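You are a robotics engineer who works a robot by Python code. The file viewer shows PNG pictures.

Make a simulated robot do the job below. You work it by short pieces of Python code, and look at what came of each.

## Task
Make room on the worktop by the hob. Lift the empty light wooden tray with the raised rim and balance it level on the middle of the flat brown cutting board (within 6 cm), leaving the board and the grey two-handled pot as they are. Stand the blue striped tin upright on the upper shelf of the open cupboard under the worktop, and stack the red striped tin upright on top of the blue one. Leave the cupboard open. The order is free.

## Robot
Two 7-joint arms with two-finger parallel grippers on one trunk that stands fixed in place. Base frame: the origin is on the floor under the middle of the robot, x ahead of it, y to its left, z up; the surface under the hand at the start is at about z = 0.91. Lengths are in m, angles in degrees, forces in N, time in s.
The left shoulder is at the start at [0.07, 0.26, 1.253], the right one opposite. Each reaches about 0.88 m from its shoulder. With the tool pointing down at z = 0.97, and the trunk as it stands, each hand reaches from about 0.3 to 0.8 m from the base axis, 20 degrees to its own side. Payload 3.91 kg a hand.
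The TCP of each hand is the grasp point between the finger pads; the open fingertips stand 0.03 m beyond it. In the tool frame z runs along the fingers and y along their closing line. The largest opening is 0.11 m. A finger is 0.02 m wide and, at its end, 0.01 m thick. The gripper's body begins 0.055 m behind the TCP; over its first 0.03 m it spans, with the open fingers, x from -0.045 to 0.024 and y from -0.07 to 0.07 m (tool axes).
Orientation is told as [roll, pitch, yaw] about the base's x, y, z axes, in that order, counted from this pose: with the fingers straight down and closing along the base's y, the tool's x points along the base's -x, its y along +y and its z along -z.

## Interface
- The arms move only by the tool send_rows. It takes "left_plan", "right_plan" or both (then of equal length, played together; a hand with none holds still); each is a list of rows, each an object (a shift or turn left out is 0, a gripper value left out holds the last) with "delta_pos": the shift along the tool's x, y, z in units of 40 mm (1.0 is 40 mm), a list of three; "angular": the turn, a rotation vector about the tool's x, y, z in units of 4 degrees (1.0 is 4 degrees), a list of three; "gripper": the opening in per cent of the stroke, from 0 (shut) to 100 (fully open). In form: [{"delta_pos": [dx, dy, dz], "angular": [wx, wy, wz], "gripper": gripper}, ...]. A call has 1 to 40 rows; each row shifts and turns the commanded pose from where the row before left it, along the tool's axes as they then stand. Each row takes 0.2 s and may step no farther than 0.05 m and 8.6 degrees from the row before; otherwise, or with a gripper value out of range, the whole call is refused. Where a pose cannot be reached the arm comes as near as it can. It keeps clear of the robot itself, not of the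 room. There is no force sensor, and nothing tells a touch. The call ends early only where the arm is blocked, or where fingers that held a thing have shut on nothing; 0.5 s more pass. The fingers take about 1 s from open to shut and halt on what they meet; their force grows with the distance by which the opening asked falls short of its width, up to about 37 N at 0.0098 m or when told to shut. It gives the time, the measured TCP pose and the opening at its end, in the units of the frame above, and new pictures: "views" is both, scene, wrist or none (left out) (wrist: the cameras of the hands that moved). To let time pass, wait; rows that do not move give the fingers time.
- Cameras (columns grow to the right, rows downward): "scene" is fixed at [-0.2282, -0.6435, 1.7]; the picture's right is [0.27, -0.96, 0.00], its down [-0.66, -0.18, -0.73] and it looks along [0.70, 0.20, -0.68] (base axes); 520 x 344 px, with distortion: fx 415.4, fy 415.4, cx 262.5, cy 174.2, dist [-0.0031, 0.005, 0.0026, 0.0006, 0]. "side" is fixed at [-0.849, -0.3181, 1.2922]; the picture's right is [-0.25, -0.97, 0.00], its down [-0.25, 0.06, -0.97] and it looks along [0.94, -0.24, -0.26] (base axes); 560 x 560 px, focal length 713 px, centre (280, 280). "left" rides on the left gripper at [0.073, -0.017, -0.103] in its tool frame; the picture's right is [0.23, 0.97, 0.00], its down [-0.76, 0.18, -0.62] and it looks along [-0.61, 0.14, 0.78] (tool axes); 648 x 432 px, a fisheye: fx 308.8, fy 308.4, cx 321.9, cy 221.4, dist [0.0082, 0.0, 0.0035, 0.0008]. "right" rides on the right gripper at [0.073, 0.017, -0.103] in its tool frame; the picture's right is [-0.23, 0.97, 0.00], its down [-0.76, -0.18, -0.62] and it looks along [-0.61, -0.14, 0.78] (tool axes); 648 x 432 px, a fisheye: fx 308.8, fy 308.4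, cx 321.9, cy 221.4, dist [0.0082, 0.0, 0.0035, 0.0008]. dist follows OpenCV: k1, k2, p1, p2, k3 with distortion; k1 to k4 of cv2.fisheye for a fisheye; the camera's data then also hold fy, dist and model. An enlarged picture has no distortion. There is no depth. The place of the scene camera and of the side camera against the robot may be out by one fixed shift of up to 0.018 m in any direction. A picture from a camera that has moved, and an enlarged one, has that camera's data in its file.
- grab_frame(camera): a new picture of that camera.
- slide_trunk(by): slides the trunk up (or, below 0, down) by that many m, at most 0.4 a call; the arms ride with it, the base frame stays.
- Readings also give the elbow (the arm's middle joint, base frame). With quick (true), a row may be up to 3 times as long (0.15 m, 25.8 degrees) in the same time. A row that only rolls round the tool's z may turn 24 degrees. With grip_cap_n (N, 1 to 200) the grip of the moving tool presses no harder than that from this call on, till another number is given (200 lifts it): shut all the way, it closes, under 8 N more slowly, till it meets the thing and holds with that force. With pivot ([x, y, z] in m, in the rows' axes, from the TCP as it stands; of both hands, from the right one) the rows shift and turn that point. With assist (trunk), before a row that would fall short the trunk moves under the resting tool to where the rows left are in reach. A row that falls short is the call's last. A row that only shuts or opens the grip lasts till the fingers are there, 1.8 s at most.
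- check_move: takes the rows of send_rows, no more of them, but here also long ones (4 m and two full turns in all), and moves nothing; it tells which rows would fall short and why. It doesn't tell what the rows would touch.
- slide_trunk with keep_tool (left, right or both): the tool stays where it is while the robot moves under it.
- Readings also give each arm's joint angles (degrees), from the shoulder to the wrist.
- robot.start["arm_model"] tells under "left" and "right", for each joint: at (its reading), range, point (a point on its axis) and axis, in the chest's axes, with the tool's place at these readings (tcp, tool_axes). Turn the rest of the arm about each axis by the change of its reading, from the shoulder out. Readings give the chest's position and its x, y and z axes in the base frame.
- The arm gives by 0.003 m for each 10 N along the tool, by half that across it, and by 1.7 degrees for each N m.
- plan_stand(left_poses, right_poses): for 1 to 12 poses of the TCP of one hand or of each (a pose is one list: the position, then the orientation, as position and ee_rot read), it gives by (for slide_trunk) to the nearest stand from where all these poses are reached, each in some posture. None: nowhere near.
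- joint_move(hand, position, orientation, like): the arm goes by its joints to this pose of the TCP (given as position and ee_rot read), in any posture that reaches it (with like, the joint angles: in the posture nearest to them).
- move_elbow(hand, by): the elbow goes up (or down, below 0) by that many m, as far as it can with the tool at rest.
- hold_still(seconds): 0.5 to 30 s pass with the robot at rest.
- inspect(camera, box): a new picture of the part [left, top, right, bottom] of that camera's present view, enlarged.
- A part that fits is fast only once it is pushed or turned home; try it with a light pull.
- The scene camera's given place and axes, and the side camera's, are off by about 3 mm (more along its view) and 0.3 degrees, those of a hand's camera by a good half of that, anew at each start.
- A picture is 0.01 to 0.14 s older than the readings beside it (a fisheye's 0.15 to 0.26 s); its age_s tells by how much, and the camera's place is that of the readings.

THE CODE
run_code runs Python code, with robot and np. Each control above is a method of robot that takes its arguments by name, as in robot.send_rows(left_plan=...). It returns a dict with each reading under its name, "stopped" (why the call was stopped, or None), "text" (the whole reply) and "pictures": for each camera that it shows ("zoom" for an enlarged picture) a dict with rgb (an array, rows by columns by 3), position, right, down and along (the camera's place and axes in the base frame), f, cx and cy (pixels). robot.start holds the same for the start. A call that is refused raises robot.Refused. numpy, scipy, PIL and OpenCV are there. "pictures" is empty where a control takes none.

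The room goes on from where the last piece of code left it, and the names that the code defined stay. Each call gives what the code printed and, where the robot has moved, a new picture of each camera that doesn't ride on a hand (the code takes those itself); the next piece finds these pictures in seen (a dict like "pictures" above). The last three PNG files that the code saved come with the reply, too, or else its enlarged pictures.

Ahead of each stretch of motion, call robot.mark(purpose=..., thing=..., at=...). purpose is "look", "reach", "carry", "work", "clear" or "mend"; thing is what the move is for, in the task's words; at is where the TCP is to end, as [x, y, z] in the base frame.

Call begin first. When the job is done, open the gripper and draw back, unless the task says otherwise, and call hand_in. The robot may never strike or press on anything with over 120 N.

Request:
begin()

```text
The code runs in /workdir/runs/start0.
time: 0.0
left_position: [0.4571, -0.0128, 1.2117]
left_ee_rot: [0.0, 0.0, 0.1]
left_gripper_width: 0.11
left_joint angles: [135.4, -2.6, -110.8, 94.2, -62.9, 43.6, -170.9]
left_elbow: [0.3409, 0.2147, 1.5134]
right_position: [0.4296, -0.4653, 1.2439]
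right_ee_rot: [0.0, 0.0, 0.0]
right_gripper_width: 0.1099
right_joint angles: [-16.4, 138.1, 20.5, 105.1, -72.2, 42.8, 128.3]
right_elbow: [0.1819, -0.505, 1.5241]
trunk travel left (down, up): [-0.763, 0.177]
chest position: [0.0012, 0.0, 1.2549]
chest axes: [[1.0, 0.0004, -0.0001], [-0.0004, 1.0, 0.0002], [0.0001, -0.0002, 1.0]]
at 0 s; pictures: scene, side
```

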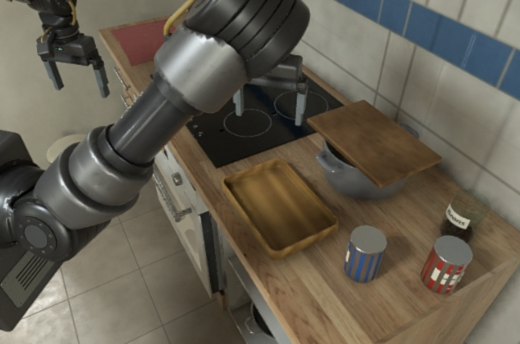

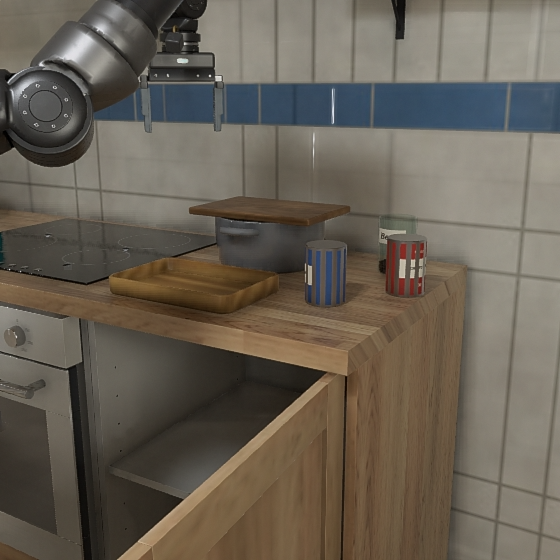

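```python
from PIL import Image
import json
print({k:(v if k not in('pictures',) else list(v)) for k,v in robot.start.items()})
for c,p in robot.start['pictures'].items():
    print(c,{k:v for k,v in p.items() if k!='rgb'})
def save(p,name,s=1):
    im=Image.fromarray(np.asarray(p['rgb']).astype('uint8'))
    if s!=1: im=im.resize((int(im.width*s),int(im.height*s)),Image.LANCZOS)
    im.save(name)
r=robot.grab_frame(camera='right'); R0=r['pictures']['right']; save(R0,'r0.png',2)
print({k:v for k,v in R0.items() if k!='rgb'})
r=robot.grab_frame(camera='left'); L0=r['pictures']['left']; save(L0,'l0.png',2)
```

```text
{'stopped': None, 'text': 'time: 0.0\nleft_position: [0.4571, -0.0128, 1.2117]\nleft_ee_rot: [0.0, 0.0, 0.1]\nleft_gripper_width: 0.11\nleft_joint angles: [135.4, -2.6, -110.8, 94.2, -62.9, 43.6, -170.9]\nleft_elbow: [0.3409, 0.2147, 1.5134]\nright_position: [0.4296, -0.4653, 1.2439]\nright_ee_rot: [0.0, 0.0, 0.0]\nright_gripper_width: 0.1099\nright_joint angles: [-16.4, 138.1, 20.5, 105.1, -72.2, 42.8, 128.3]\nright_elbow: [0.1819, -0.505, 1.5241]\ntrunk travel left (down, up): [-0.763, 0.177]\nchest position: [0.0012, 0.0, 1.2549]\nchest axes: [[1.0, 0.0004, -0.0001], [-0.0004, 1.0, 0.0002], [0.0001, -0.0002, 1.0]]', 'time': 0.0, 'left_position': [0.4571, -0.0128, 1.2117], 'left_ee_rot': [0.0, 0.0, 0.1], 'left_gripper_width': 0.11, 'left_joint angles': [135.4, -2.6, -110.8, 94.2, -62.9, 43.6, -170.9], 'left_elbow': [0.3409, 0.2147, 1.5134], 'right_position': [0.4296, -0.4653, 1.2439], 'right_ee_rot': [0.0, 0.0, 0.0], 'right_gripper_width': 0.1099, 'right_joint angles': [-16.4, 138.1, 20.5, 105.1, -72.2, 42.8, 128.3], 'right_elbow': [0.1819, -0.505, 1.5241], 'trunk travel left (down, up)': [-0.763, 0.177], 'chest position': [0.0012, 0.0, 1.2549], 'chest axes':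 [[1.0, 0.0004, -0.0001], [-0.0004, 1.0, 0.0002], [0.0001, -0.0002, 1.0]], 'pictures': ['scene', 'right', 'left', 'side'], 'arm_model': {'left': {'at': [135.39, -2.62, -110.8, 94.19, -62.86, 43.55, -170.94], 'range': [[-66.0, 170.0], [-23.0, 147.0], [-147.0, 147.0], [2.0, 144.0], [-84.0, 84.0], [-115.0, 115.0], [-172.0, 172.0]], 'point': [[0.0698, 0.1881, 0.0], [0.0698, 0.2604, 0.0], [0.1494, 0.2553, 0.0808], [0.3422, 0.2142, 0.2605], [0.4041, -0.0047, 0.2051], [0.4568, -0.013, 0.1489], [0.4568, -0.013, 0.0939]], 'axis': [[0.0, -1.0, 0.0002], [-0.712, 0.0002, 0.7022], [-0.7014, 0.0455, -0.7113], [0.677, 0.3546, -0.6449], [-0.7158, 0.1136, -0.689], [0.1565, 0.9877, 0.0002], [0.0001, -0.0002, 1.0]], 'slides': [False, False, False, False, False, False, False], 'tcp': [0.4568, -0.013, -0.0411], 'tool_axes': [[-1.0, -0.0009, 0.0001], [-0.0009, 1.0, 0.0002], [-0.0001, 0.0002, -1.0]]}, 'right': {'at': [-16.36, 138.13, 20.54, 105.13, -72.15, 42.76, 128.29], 'range': [[-66.0, 170.0], [-23.0, 147.0], [-147.0, 147.0], [2.0, 144.0], [-84.0, 84.0], [-115.0, 115.0], [-172.0, 172.0]], 'point': [[0.0698, -0.1875, 0.0001], [0.0698, -0.2599, 0.0001], [0.0936, -0.3356, 0.0813], [0.1791, -0.5043, 0.2694], [0.3965, -0.4232, 0.2384], [0.4292, -0.4645, 0.1816], [0.4293, -0.4646, 0.1266]], 'axis': [[0.0, -1.0, 0.0002], [-0.9595, 0.0001, 0.2816], [0.2097, -0.6672, 0.7147], [-0.1607, 0.6975, 0.6983], [0.4541, -0.5759, 0.6798], [0.7849, 0.6196, 0.0006], [0.0011, -0.0005, -1.0]], 'slides': [False, False, False, False, False, False, False], 'tcp': [0.4294, -0.4646, -0.0084], 'tool_axes': [[-1.0, 0.0001, -0.0011], [0.0001, 1.0, -0.0005], [0.0011, -0.0005, -1.0]]}}}
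scene {'position': array([-0.2282, -0.6435,  1.7   ]), 'right': array([ 0.2703, -0.9628,  0.    ]), 'down': array([-0.6588, -0.185 , -0.7292]), 'along': array([ 0.7021,  0.1971, -0.6843]), 'f': 415.4, 'cx': 262.5, 'cy': 174.2, 'fy': 415.4, 'dist': array([-0.0031,  0.005 ,  0.0026,  0.0006,  0.    ]), 'model': 'radial', 'age_s': 0.085}
right {'position': array([ 0.3574, -0.4481,  1.3479]), 'right': array([2.278e-01, 9.737e-01, 4.000e-04]), 'down': array([ 0.7608, -0.1782,  0.624 ]), 'along': array([ 0.6076, -0.1418, -0.7814]), 'f': 308.8, 'cx': 321.9, 'cy': 221.4, 'fy': 308.4, 'dist': array([0.0082, 0.    , 0.0035, 0.0008]), 'model': 'fisheye', 'age_s': 0.221}
left {'position': array([ 0.3847, -0.0305,  1.3164]), 'right': array([-2.292e-01,  9.733e-01,  9.000e-04]), 'down': array([0.7611, 0.1786, 0.6236]), 'along': array([ 0.6068,  0.1436, -0.7817]), 'f': 308.8, 'cx': 321.9, 'cy': 221.4, 'fy': 308.4, 'dist': array([0.0082, 0.    , 0.0035, 0.0008]), 'model': 'fisheye', 'age_s': 0.219}
side {'position': array([-0.849 , -0.3181,  1.2922]), 'right': array([-0.2475, -0.9689,  0.    ]), 'down': array([-0.2499,  0.0639, -0.9662]), 'along': array([ 0.9361, -0.2392, -0.258 ]), 'f': 712.7, 'cx': 280.0, 'cy': 280.0, 'age_s': 0.046}
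{'position': array([ 0.3574, -0.4481,  1.3479]), 'right': array([2.278e-01, 9.737e-01, 4.000e-04]), 'down': array([ 0.7608, -0.1782,  0.624 ]), 'along': array([ 0.6076, -0.1418, -0.7814]), 'f': 308.8, 'cx': 321.9, 'cy': 221.4, 'fy': 308.4, 'dist': array([0.0082, 0.    , 0.0035, 0.0008]), 'model': 'fisheye', 'age_s': 0.221}
at 0 s; pictures: r0.png, l0.png
```

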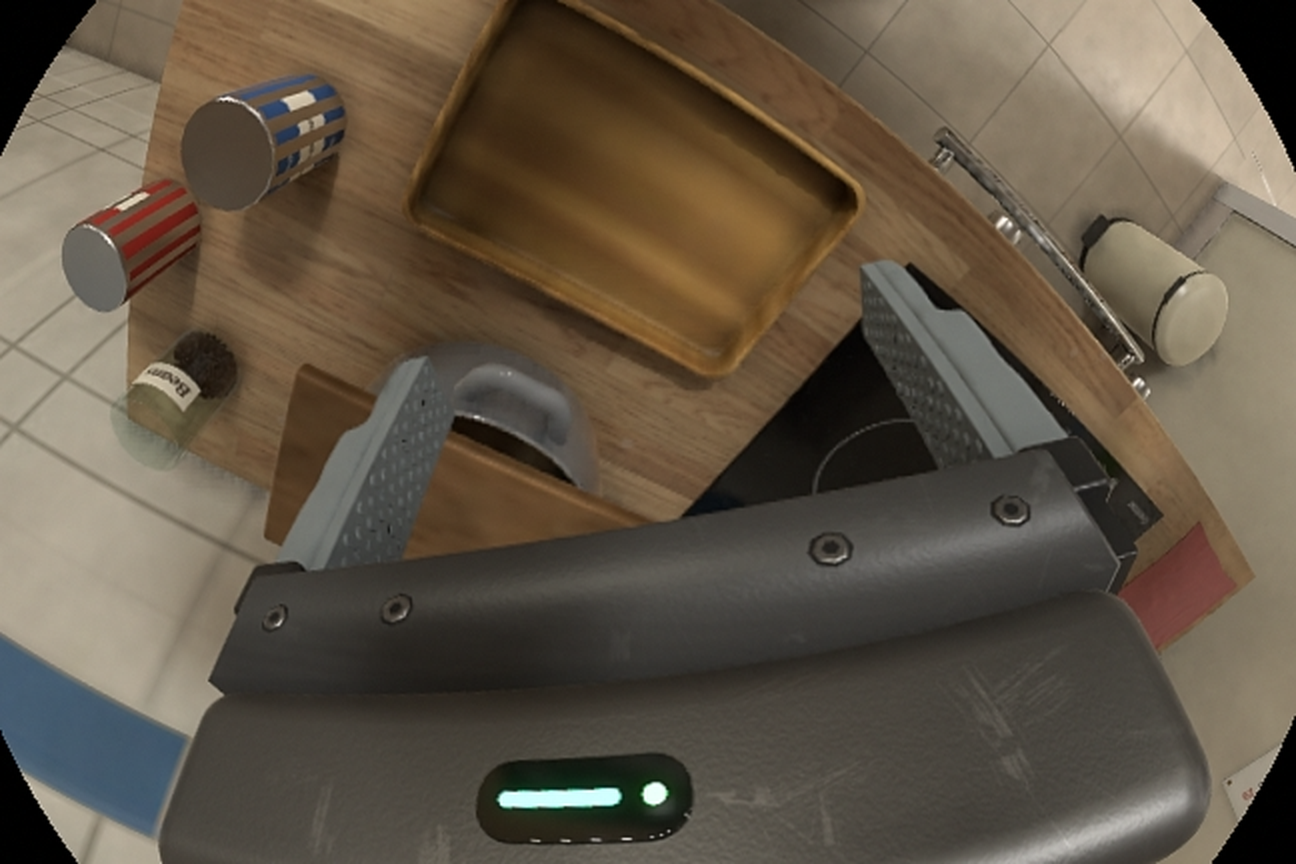

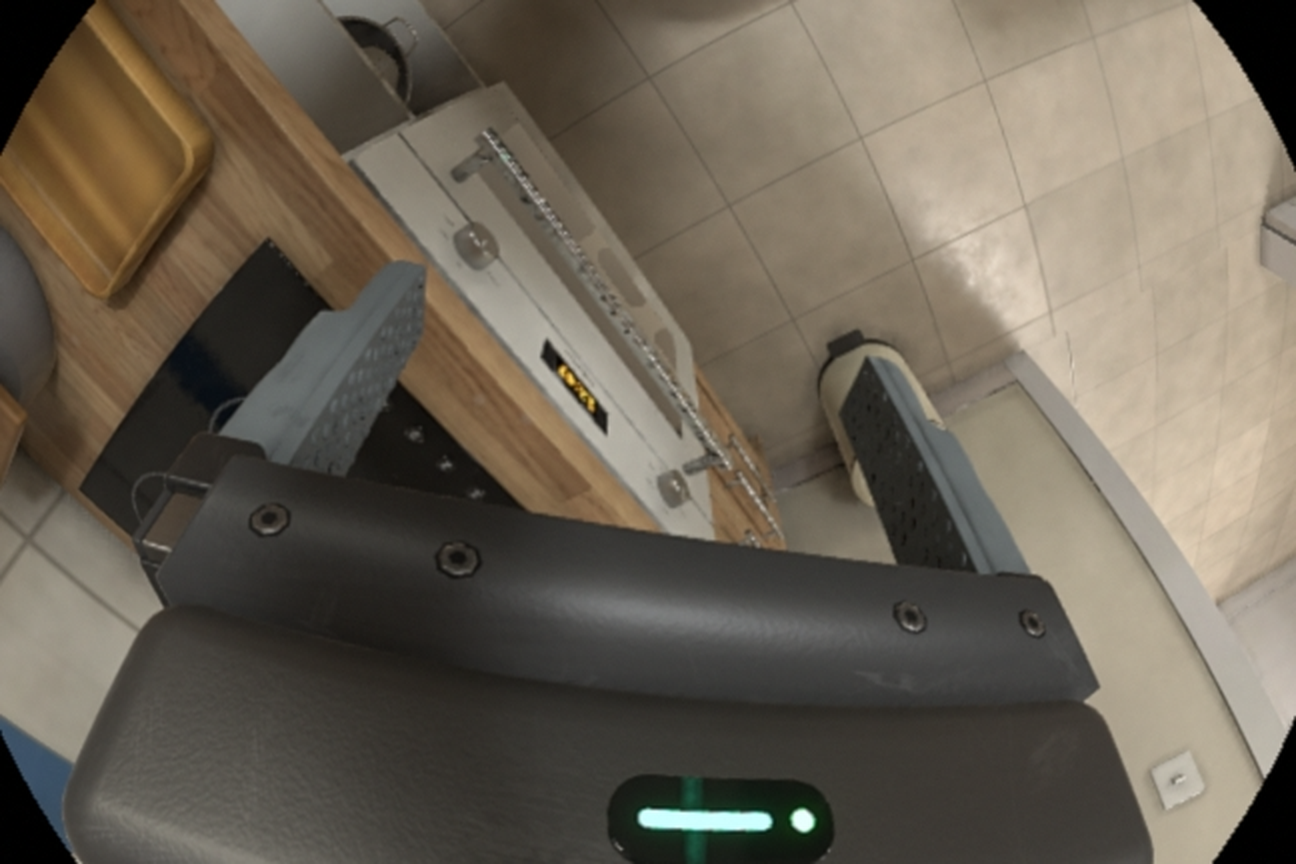

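```python
import cv2
from scipy.spatial.transform import Rotation as Rot
def ray(p,u,v):
    fx=p['f']; fy=p.get('fy',fx); 
    K=np.array([[fx,0,p['cx']],[0,fy,p['cy']],[0,0,1.]])
    pt=np.array([[[u,v]]],float)
    if p.get('model')=='fisheye':
        x,y=cv2.fisheye.undistortPoints(pt,K,np.array(p['dist'],float))[0,0]
    elif p.get('dist') is not None:
        x,y=cv2.undistortPoints(pt,K,np.array(p['dist'],float))[0,0]
    else: x,y=(u-p['cx'])/fx,(v-p['cy'])/fy
    d=x*np.array(p['right'])+y*np.array(p['down'])+np.array(p['along'])
    return np.array(p['position'],float),d/np.linalg.norm(d)
def onz(p,u,v,z):
    o,d=ray(p,u,v); return o+d*(z-o[2])/d[2]
def proj(p,X):
    X=np.atleast_2d(np.array(X,float))-np.array(p['position'])
    c=np.stack([X@p['right'],X@p['down'],X@p['along']],1)
    fx=p['f']; fy=p.get('fy',fx)
    K=np.array([[fx,0,p['cx']],[0,fy,p['cy']],[0,0,1.]])
    if p.get('model')=='fisheye':
        r=np.hypot(c[:,0],c[:,1]); th=np.arctan2(r,c[:,2]); k=p['dist']
        td=th*(1+k[0]*th**2+k[1]*th**4+k[2]*th**6+k[3]*th**8)
        return np.stack([fx*td*c[:,0]/r+p['cx'],fy*td*c[:,1]/r+p['cy']],1)
    d=p.get('dist'); d=np.zeros(5) if d is None else np.array(d,float)
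    return cv2.projectPoints(c,np.zeros(3),np.zeros(3),K,d)[0][:,0]
def tri(*obs):
    A=np.zeros((3,3));b=np.zeros(3);rs=[]
    for p,u,v in obs:
        o,d=ray(p,u,v);M=np.eye(3)-np.outer(d,d);A+=M;b+=M@o;rs.append((o,M))
    X=np.linalg.solve(A,b)
    return X,[round(float(np.linalg.norm(M@(X-o))),4) for o,M in rs]
np.set_printoptions(precision=4,suppress=True)
def zoom(cam,box,name):
    r=robot.inspect(camera=cam,box=box); p=r['pictures']['zoom']; save(p,name); print(name,p['rgb'].shape,p['f'],p['cx'],p['cy']); return p
SC=robot.start['pictures']['scene']; SD=robot.start['pictures']['side']
Z1=zoom('scene',[200,80,500,320],'z1.png')
Z2=zoom('side',[90,170,450,350],'z2.png')
Z3=zoom('side',[40,280,400,560],'z3.png')
```

```text
z1.png (347, 520, 3) 599.7 136.4 136.6
z2.png (560, 560, 3) 1108.6 295.6 311.1
z3.png (560, 560, 3) 1108.6 373.3 124.4
at 0 s; pictures: z1.png, z2.png, z3.png
```

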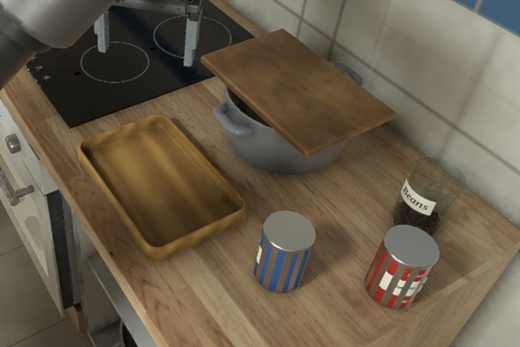

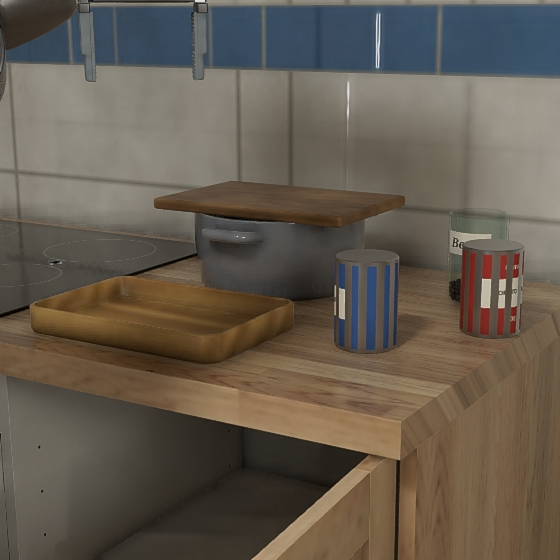

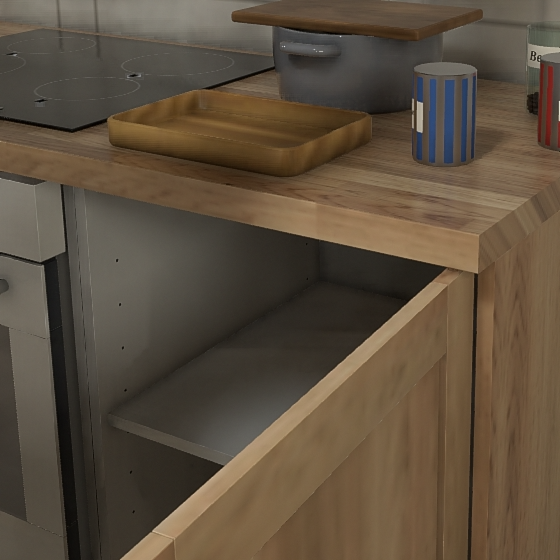

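```python
def zoom(cam,box,name,s=2):
    r=robot.inspect(camera=cam,box=box); p=dict(r['pictures']['zoom']); save(p,name,s)
    q=dict(p); q['f']=p['f']*s; q['cx']=(p['cx']+0.5)*s-0.5; q['cy']=(p['cy']+.5)*s-.5
    if 'fy' in q: q['fy']=p['fy']*s
    q['rgb']=np.array(Image.open(name))
    print(name,{k:v for k,v in p.items() if k!='rgb'}); return q
def big(p,s=2):
    q=dict(p); q['f']=p['f']*s; q['cx']=(p['cx']+0.5)*s-0.5; q['cy']=(p['cy']+.5)*s-.5
    if 'fy' in q: q['fy']=p['fy']*s
    im=Image.fromarray(np.asarray(p['rgb']).astype('uint8')); q['rgb']=np.array(im.resize((im.width*s,im.height*s),Image.LANCZOS)); return q
A1=zoom('scene',[210,90,450,250],'a1.png')
A2=zoom('side',[100,150,360,350],'a2.png')
A3=zoom('scene',[330,180,520,310],'a3.png')
```

```text
a1.png {'position': array([-0.2282, -0.6435,  1.7   ]), 'right': array([ 0.2703, -0.9628,  0.    ]), 'down': array([-0.6588, -0.185 , -0.7292]), 'along': array([ 0.7021,  0.1971, -0.6843]), 'f': 898.9, 'cx': 113.7, 'cy': 182.8, 'age_s': 0.085}
a2.png {'position': array([-0.849 , -0.3181,  1.2922]), 'right': array([-0.2475, -0.9689,  0.    ]), 'down': array([-0.2499,  0.0639, -0.9662]), 'along': array([ 0.9361, -0.2392, -0.258 ]), 'f': 1535.0, 'cx': 387.7, 'cy': 344.6, 'age_s': 0.046}
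a3.png {'position': array([-0.2282, -0.6435,  1.7   ]), 'right': array([ 0.2703, -0.9628,  0.    ]), 'down': array([-0.6588, -0.185 , -0.7292]), 'along': array([ 0.7021,  0.1971, -0.6843]), 'f': 1107.5, 'cx': -173.0, 'cy': -14.5, 'age_s': 0.085}
at 0 s; pictures: a1.png, a2.png, a3.png
```

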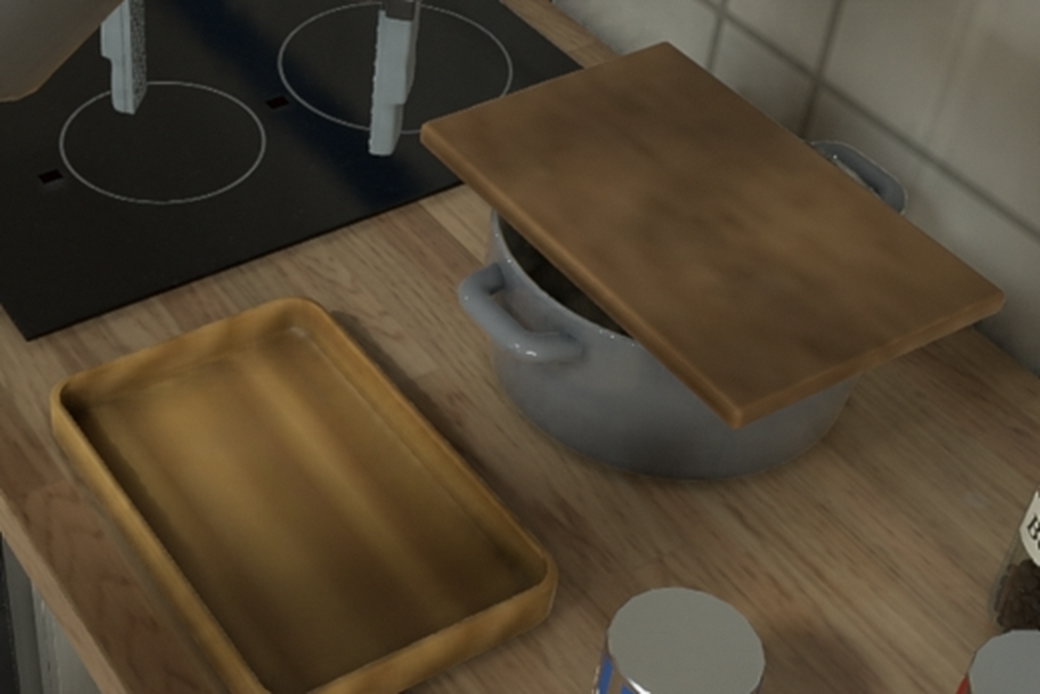

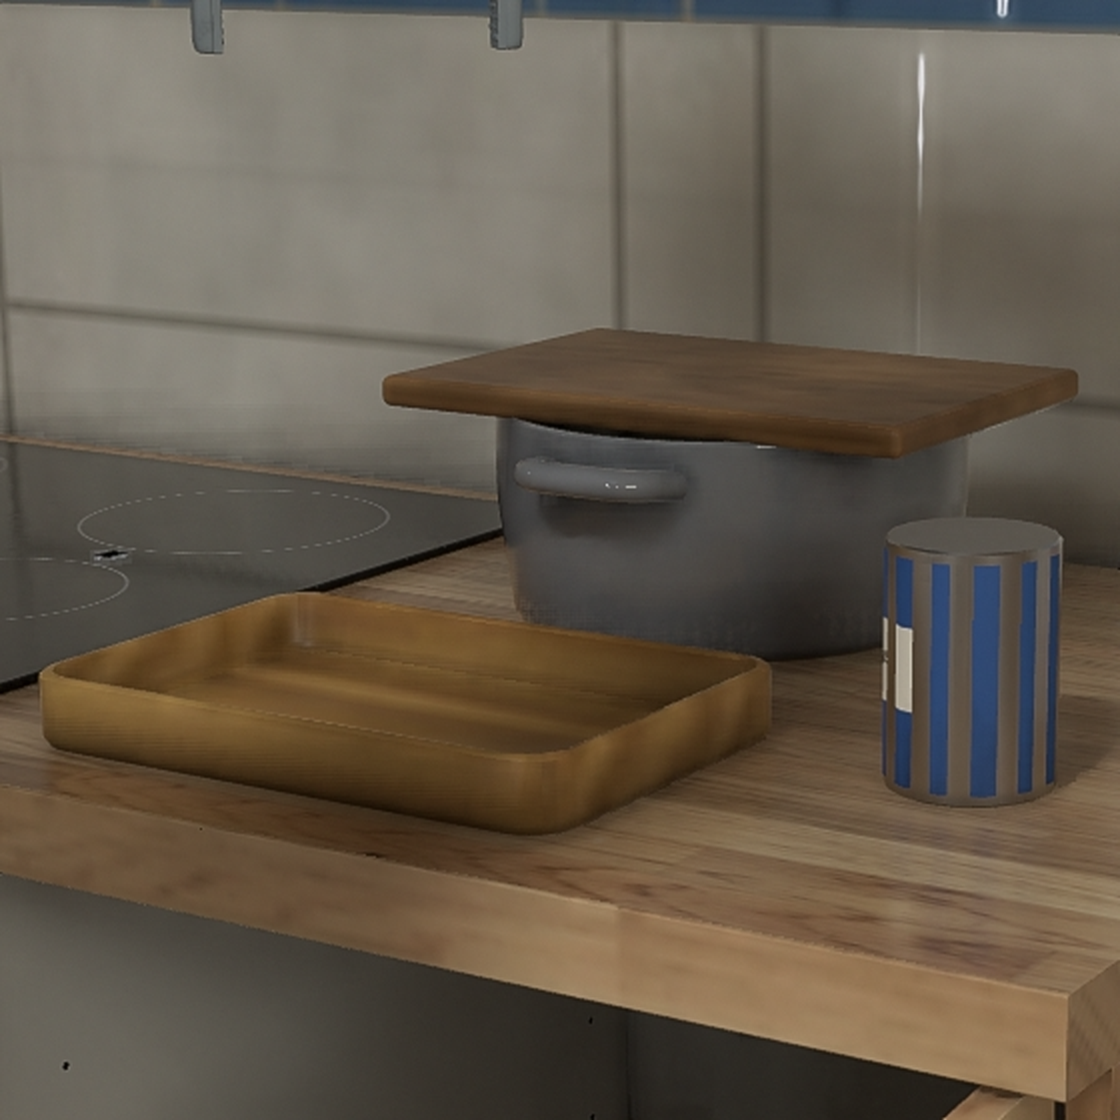

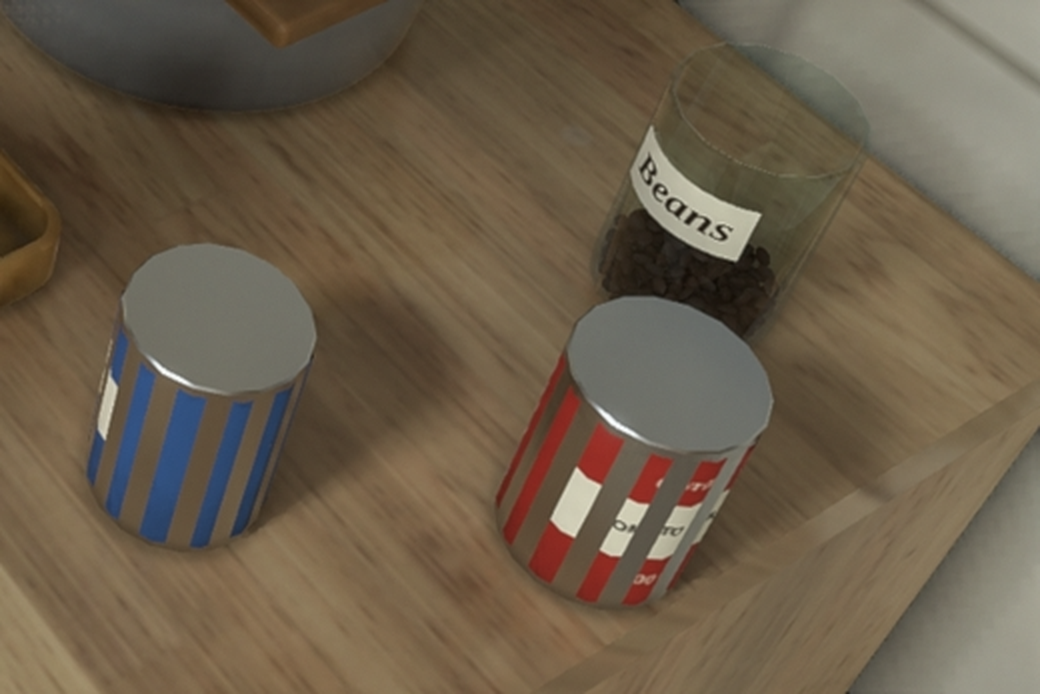

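```python
R0b=big(R0);L0b=big(L0)
print('board')
for a,b in [((424,125),(385,377)),((667,42),(597,329)),((1003,293),(1077,371)),((737,410),(897,433))]:
    print(tri((A1,*a),(A2,*b)))
print('board near right corner w/ hand', tri((A1,737,410),(R0b,302,367)), tri((A2,897,433),(R0b,302,367)))
print('fingertips',tri((A1,126,111),(A2,210,52)),tri((A1,382,153),(A2,507,47)))
print('blue top',tri((A3,218,317),(A2,975,536)),tri((A3,218,317),(R0b,227,153)),tri((A2,975,536),(R0b,227,153)))
print('red top',tri((A3,669,372),(Z2,492,244)),tri((A3,669,372),(R0b,94,267)),tri((Z2,492,244),(R0b,94,267)))
print('hob corner',tri((A1,27,339),(L0b,270,239)))
B1=zoom('side',[120,60,240,150],'b1.png')
B2=zoom('scene',[220,60,320,135],'b2.png')
B3=zoom('scene',[25,25,135,105],'b3.png')
```

```text
board
(array([ 0.6916, -0.5102,  1.0435]), [0.0025, 0.0025])
(array([ 0.8267, -0.6463,  1.0439]), [0.003, 0.003])
(array([ 0.6183, -0.8529,  1.0451]), [0.0014, 0.0014])
(array([ 0.4869, -0.7178,  1.042 ]), [0.0009, 0.0009])
board near right corner w/ hand (array([ 0.4934, -0.7171,  1.0302]), [0.0047, 0.0047]) (array([ 0.4865, -0.7121,  1.039 ]), [0.0057, 0.0057])
fingertips (array([ 0.4182, -0.411 ,  1.2205]), [0.0028, 0.0028]) (array([ 0.4177, -0.5312,  1.221 ]), [0.003, 0.003])
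blue top (array([ 0.3372, -0.7074,  1.0253]), [0.001, 0.001]) (array([ 0.3431, -0.7068,  1.0136]), [0.0036, 0.0036]) (array([ 0.3409, -0.7032,  1.0217]), [0.0052, 0.0052])
red top (array([ 0.3554, -0.8706,  1.0271]), [0.0018, 0.0018]) (array([ 0.3624, -0.8742,  1.0134]), [0.0036, 0.0036]) (array([ 0.3597, -0.8669,  1.0223]), [0.0055, 0.0055])
hob corner (array([ 0.5736, -0.2813,  0.9071]), [0.0009, 0.0009])
b1.png {'position': array([-0.849 , -0.3181,  1.2922]), 'right': array([-0.2475, -0.9689,  0.    ]), 'down': array([-0.2499,  0.0639, -0.9662]), 'along': array([ 0.9361, -0.2392, -0.258 ]), 'f': 3325.9, 'cx': 746.7, 'cy': 1096.7, 'age_s': 0.046}
b2.png {'position': array([-0.2282, -0.6435,  1.7   ]), 'right': array([ 0.2703, -0.9628,  0.    ]), 'down': array([-0.6588, -0.185 , -0.7292]), 'along': array([ 0.7021,  0.1971, -0.6843]), 'f': 1913.3, 'cx': 225.6, 'cy': 527.4, 'age_s': 0.085}
b3.png {'position': array([-0.2282, -0.6435,  1.7   ]), 'right': array([ 0.2703, -0.9628,  0.    ]), 'down': array([-0.6588, -0.185 , -0.7292]), 'along': array([ 0.7021,  0.1971, -0.6843]), 'f': 1785.0, 'cx': 1046.4, 'cy': 645.0, 'age_s': 0.085}
at 0 s; pictures: b1.png, b2.png, b3.png
```

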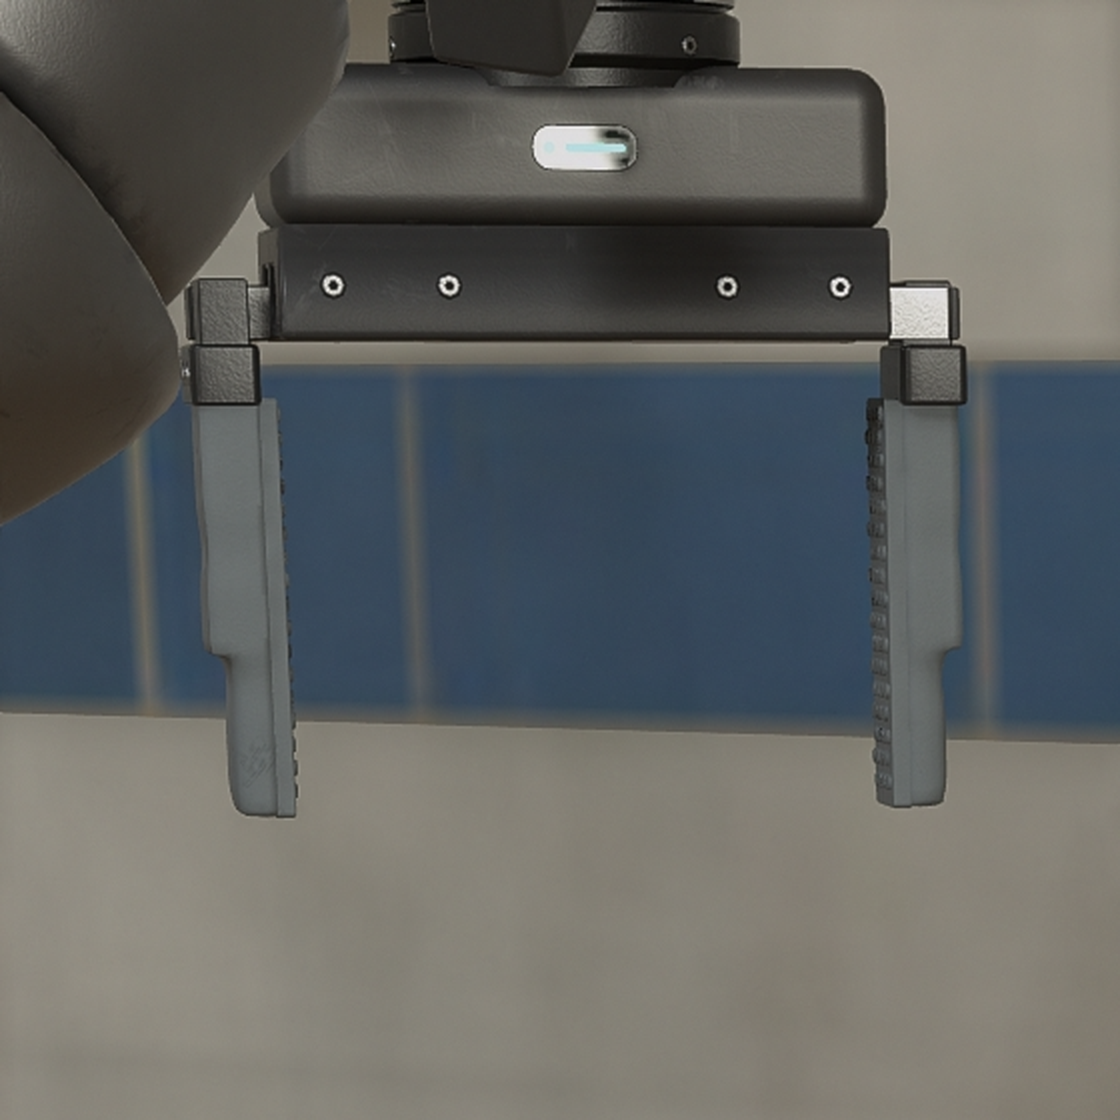

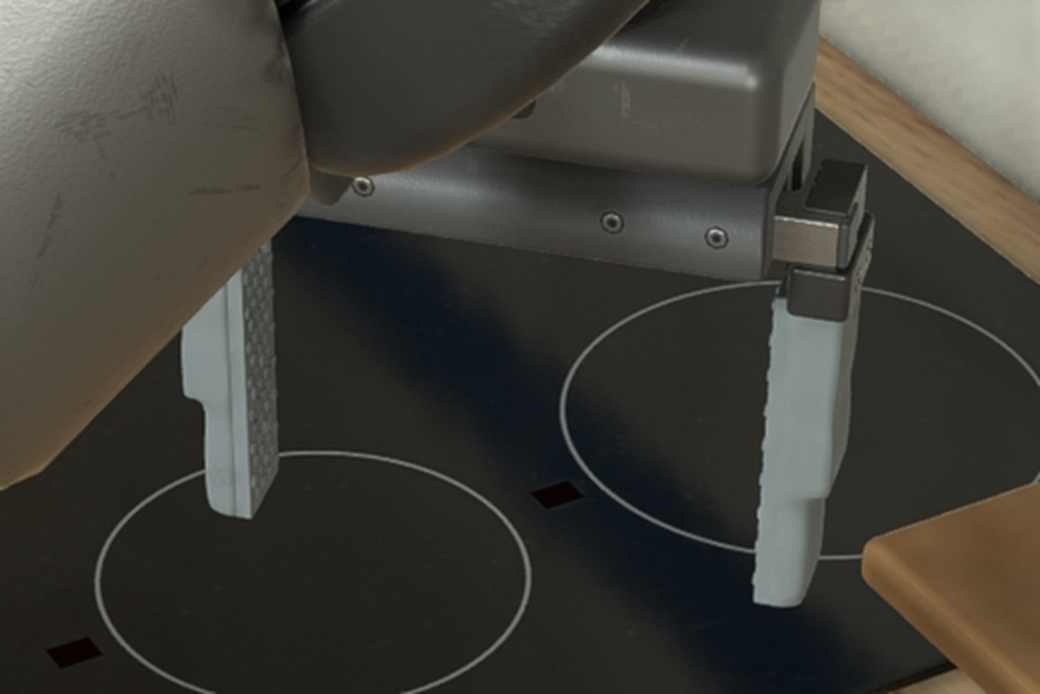

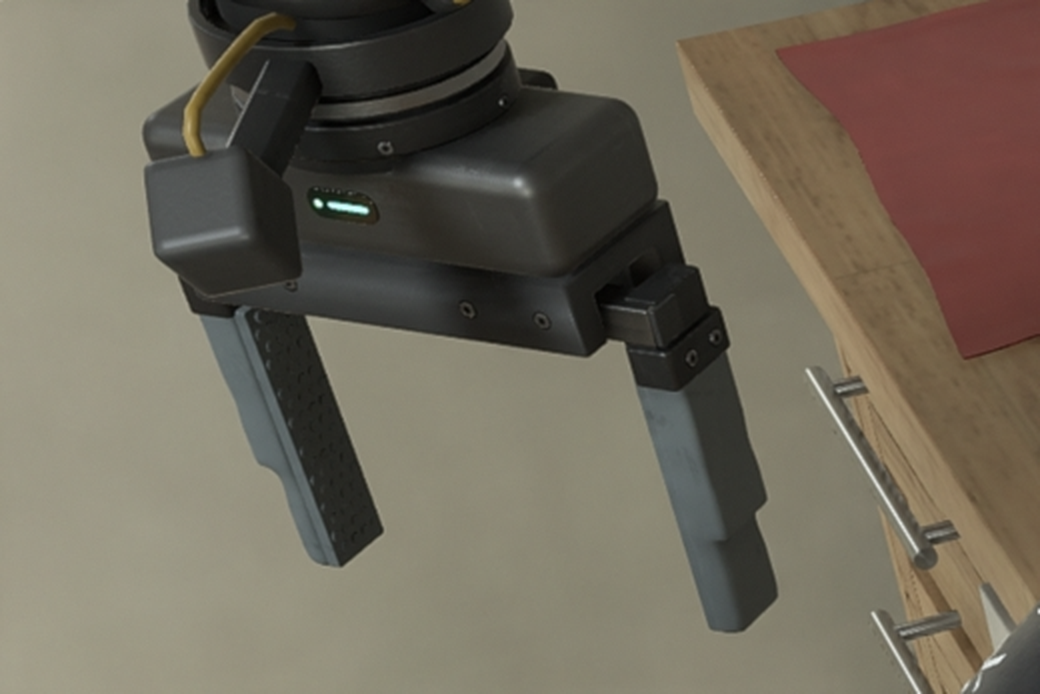

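```python
for P,X,uv in [(B1,[0.4196,-0.4103,1.2139],(296,816)),(B1,[0.4196,-0.5203,1.2139],(893,807)),(B2,[0.4196,-0.4103,1.2139],(250,518)),(B2,[0.4196,-0.5203,1.2139],(753,601)),(B3,[0.4471,0.0422,1.1817],(341,567)),(B3,[0.4671,0.0422,1.1817],(383,531))]:
    print(proj(P,X),uv)
C1=zoom('right',[20,10,200,170],'c1.png')
C2=zoom('right',[180,0,460,200],'c2.png')
C3=zoom('left',[0,0,280,200],'c3.png')
```

```text
[[278.8168 856.4931]] (296, 816)
[[868.6672 847.2855]] (893, 807)
[[224.7703 525.2262]] (250, 518)
[[717.9662 606.9996]] (753, 601)
[[324.2909 572.7694]] (341, 567)
[[369.4239 534.9778]] (383, 531)
c1.png {'position': array([ 0.3574, -0.4481,  1.3479]), 'right': array([0.2278, 0.9737, 0.0004]), 'down': array([ 0.7608, -0.1782,  0.624 ]), 'along': array([ 0.6076, -0.1418, -0.7814]), 'f': 329.4, 'cx': 706.3, 'cy': 706.3, 'age_s': 0.221}
c2.png {'position': array([ 0.3574, -0.4481,  1.3479]), 'right': array([0.2278, 0.9737, 0.0004]), 'down': array([ 0.7608, -0.1782,  0.624 ]), 'along': array([ 0.6076, -0.1418, -0.7814]), 'f': 540.6, 'cx': 329.0, 'cy': 599.8, 'age_s': 0.221}
c3.png {'position': array([ 0.3847, -0.0305,  1.3164]), 'right': array([-0.2292,  0.9733,  0.0009]), 'down': array([0.7611, 0.1786, 0.6236]), 'along': array([ 0.6068,  0.1436, -0.7817]), 'f': 312.3, 'cx': 669.6, 'cy': 669.6, 'age_s': 0.219}
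at 0 s; pictures: c1.png, c2.png, c3.png
```

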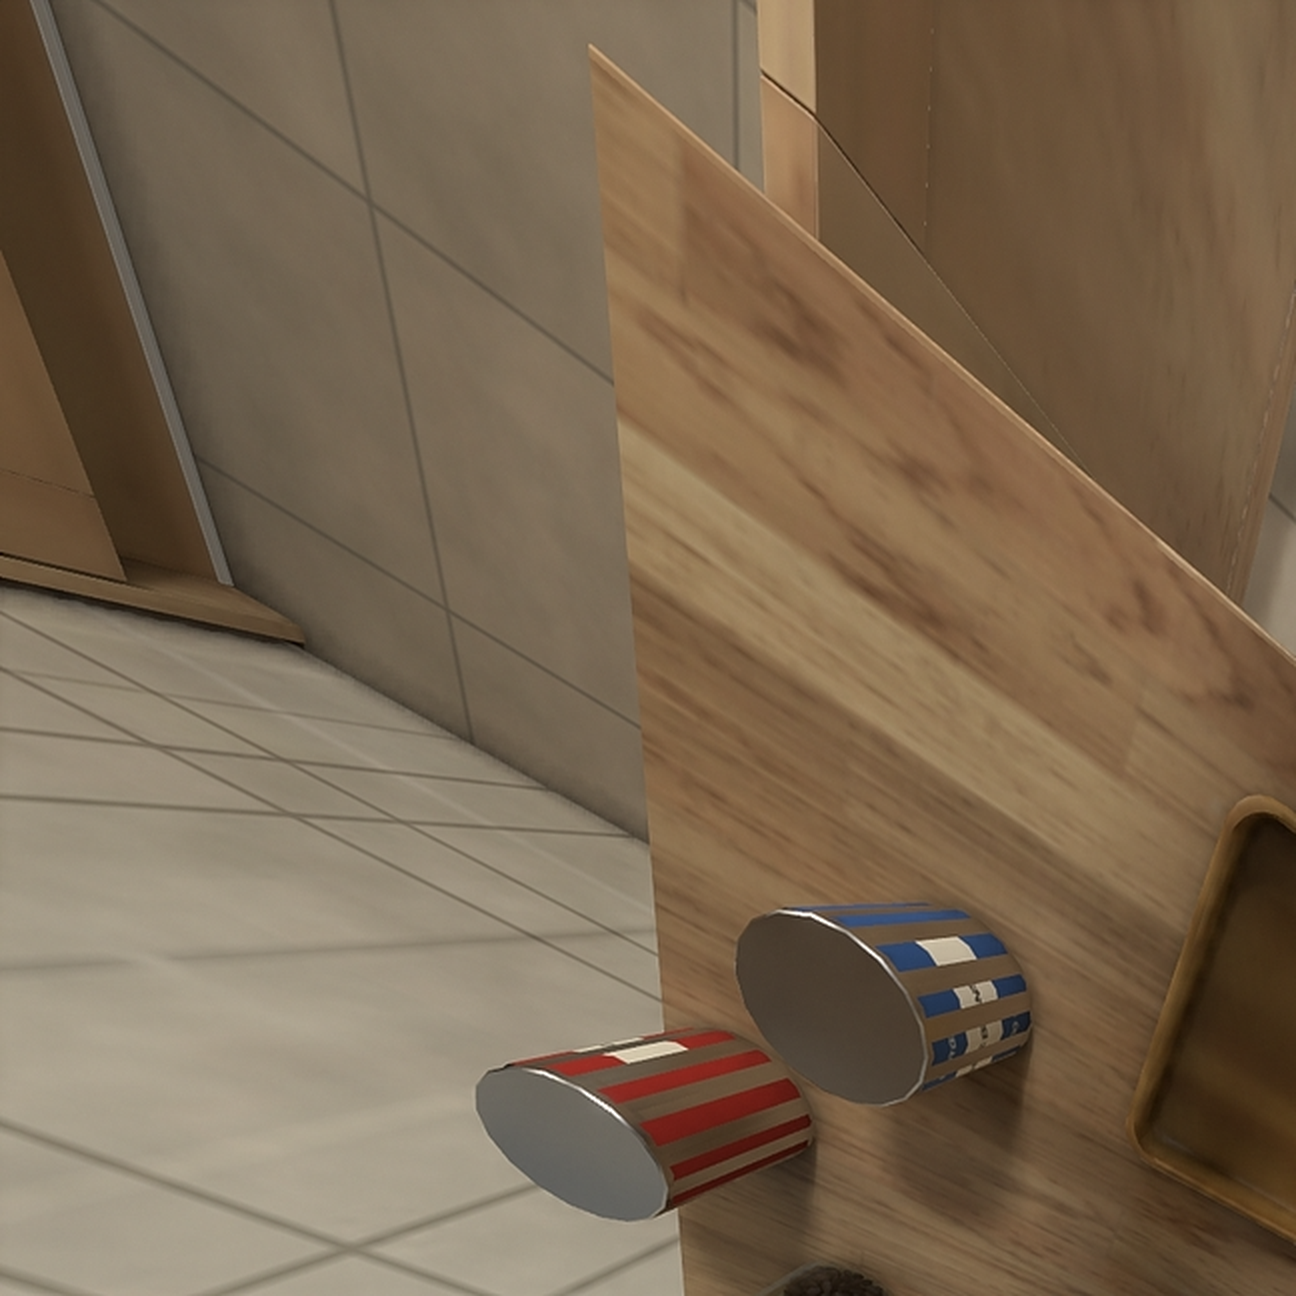

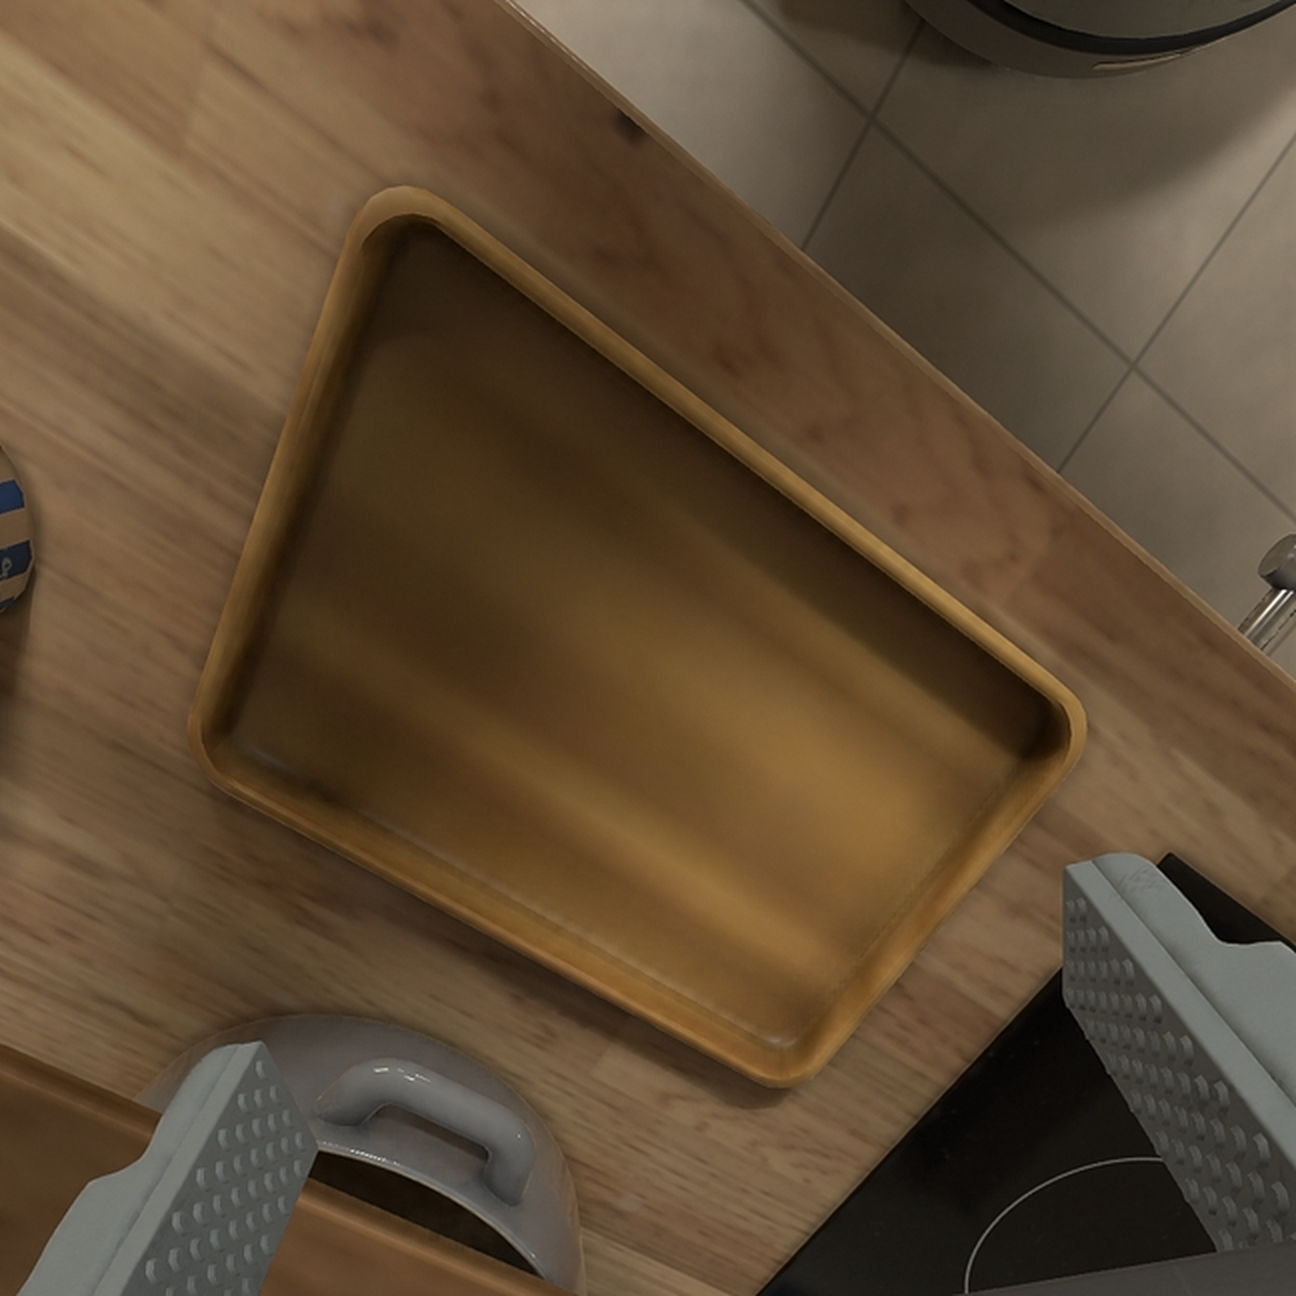

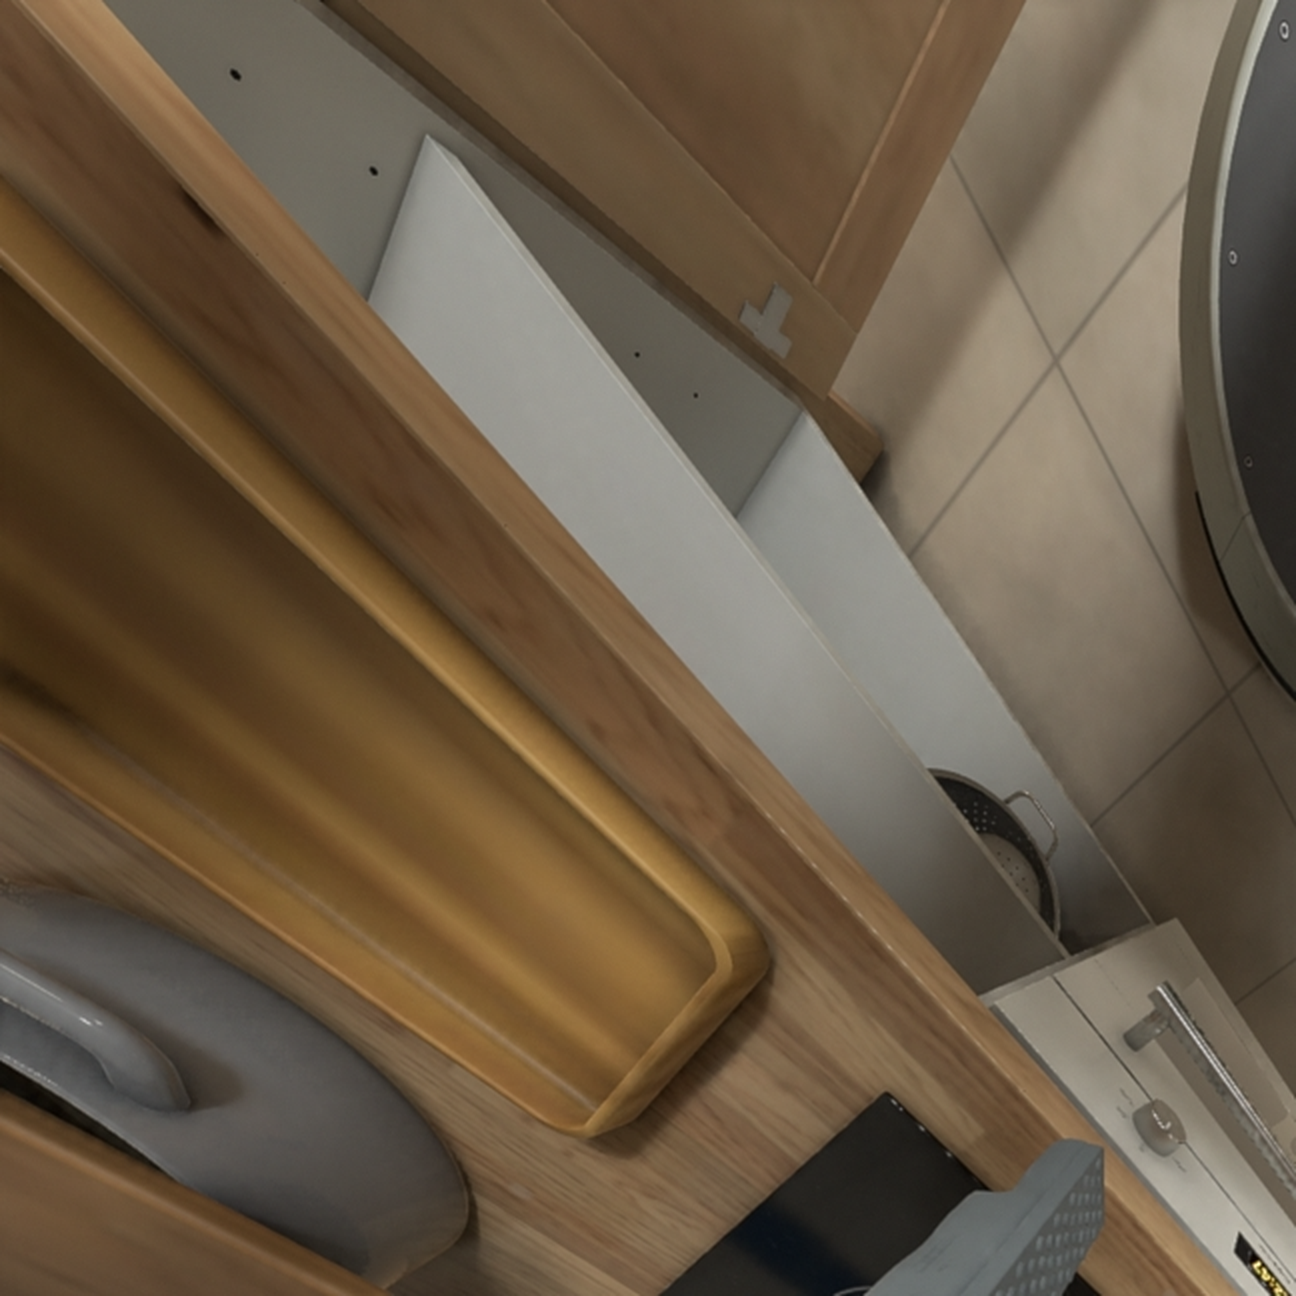

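```python
from scipy.optimize import least_squares
grp={}
for n in 'SC Z1 A1 A3 B2 B3'.split(): grp[n]='scene'
for n in 'SD Z2 Z3 A2 B1'.split(): grp[n]='side'
for n in 'R0b C1 C2'.split(): grp[n]='right'
for n in 'L0b C3'.split(): grp[n]='left'
pts={
'hob':[('A1',27,338),('C2',1171,853),('C3',888,1092),('Z3',72,130)],
'wc':[('C1',590,44),('A2',1068,993)],
'knot':[('C2',629,127),('A2',375,855),('C3',203,212)],
'b1':[('A1',424,125),('A2',385,377)],'b2':[('A1',667,42),('A2',597,329)],'b3':[('A1',1003,293),('A2',1077,371)],'b4':[('A1',737,410),('A2',897,433),('R0b',302,367)],
'blue':[('A3',218,317),('A2',975,536),('C1',833,1008)],
'red':[('A3',669,372),('Z2',492,244),('C1',574,1143)],
't1':[('C2',873,119),('C3',1057,360)],'t2':[('C2',1134,365),('C3',1230,697)],
}
known=[('B1',[0.4196,-0.4103,1.2139],(296,816)),('B1',[0.4196,-0.5203,1.2139],(893,807)),('B2',[0.4196,-0.4103,1.2139],(250,518)),('B2',[0.4196,-0.5203,1.2139],(753,601)),('B3',[0.4471,0.0422,1.1817],(341,567)),('B3',[0.4671,0.0422,1.1817],(383,531)),
('C2',[0.4196,-0.4103,1.2139],(1065,866)),('C2',[0.4196,-0.5203,1.2139],(262,1041)),('C3',[0.4471,-0.0678,1.1817],(1103,1149))]
for n,X,uv in known[-3:]: print(proj(globals()[n],X),uv)
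cams=['scene','side','right','left']
def adj(p,dt,dr):
    q=dict(p);R=Rot.from_rotvec(dr).as_matrix()
    q['position']=np.array(p['position'])+dt
    for k in('right','down','along'): q[k]=R@np.array(p[k])
    return q
def camp(x,g):
    i=cams.index(g); dt=x[3+6*i:6+6*i]+(x[:3] if i<2 else 0); return dt,x[6+6*i:9+6*i]
names=list(pts)
def res(x,verbose=False):
    r=list(x[:3]/0.01)
    for i in range(4):
        s=1 if i<2 else .55
        r+=list(x[3+6*i:6+6*i]/(0.0025*s))+list(x[6+6*i:9+6*i]/(np.radians(.25)*s))
    def e(n,X,u,v,sig):
        o,d=ray(adj(globals()[n],*camp(x,grp[n])),u,v); w=np.array(X)-o; ee=w-d*(w@d)
        if verbose: print(n,np.round(np.linalg.norm(ee),4),end='; ')
        return list(ee/sig)
    for j,k in enumerate(names):
        X=x[27+3*j:30+3*j]
        if verbose: print('\n',k,X,end=' ')
        for n,u,v in pts[k]: r+=e(n,X,u,v,0.0012 if k[0]!='t' else 0.002)
        if k[0]=='t': r.append(X[2]/0.002)
    for n,X,uv in known: r+=e(n,X,*uv,0.001)
    return np.array(r)
x0=np.concatenate([np.zeros(27)]+[tri(*[(globals()[n],u,v) for n,u,v in pts[k]])[0] for k in names])
sol=least_squares(res,x0,x_scale=0.01); XS=sol.x; res(XS,True); print()
for g in cams: print(g,camp(XS,g)[0],np.degrees(camp(XS,g)[1]))
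def fix(p,g): return adj(p,*camp(XS,g))
F={n:fix(globals()[n],g) for n,g in grp.items()}
```

```text
[[1059.9593  860.8543]] (1065, 866)
[[ 260.7749 1034.257 ]] (262, 1041)
[[1109.7752 1144.0383]] (1103, 1149)

 hob [ 0.5791 -0.2818  0.8843] A1 0.007; C2 0.026; C3 0.019; Z3 0.001; 
 wc [ 0.069  -0.6797  0.9128] C1 0.0064; A2 0.0064; 
 knot [ 0.3061 -0.4524  0.8793] C2 0.0197; A2 0.0134; C3 0.0249; 
 b1 [ 0.7233 -0.5159  1.0164] A1 0.0003; A2 0.0003; 
 b2 [ 0.8701 -0.6622  1.0159] A1 0.0019; A2 0.0019; 
 b3 [ 0.6324 -0.8747  1.0313] A1 0.0008; A2 0.0008; 
 b4 [ 0.4889 -0.7292  1.0293] A1 0.0026; A2 0.0012; R0b 0.0027; 
 blue [ 0.3328 -0.7188  1.0166] A3 0.0028; A2 0.0015; C1 0.0029; 
 red [ 0.3526 -0.8902  1.0217] A3 0.0044; Z2 0.001; C1 0.0052; 
 t1 [ 0.1541 -0.3256  0.0126] C2 0.0461; C3 0.0483; 
 t2 [ 0.3801 -0.1088  0.0137] C2 0.0487; C3 0.0477; B1 0.005; B1 0.0042; B2 0.0009; B2 0.0058; B3 0.003; B3 0.0035; C2 0.0009; C2 0.0034; C3 0.0034; 
scene [-0.024   0.0185  0.0202] [-1.0611  0.2119 -1.0208]
side [-0.0492  0.0163  0.0216] [-1.5536  1.449  -0.195 ]
right [ 0.0095  0.0072 -0.0027] [-3.1048  3.1189  0.5681]
left [-0.01   -0.0024  0.0025] [ 3.5449 -4.3352 -1.6568]
at 0 s; pictures: none, as the robot has not moved
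```

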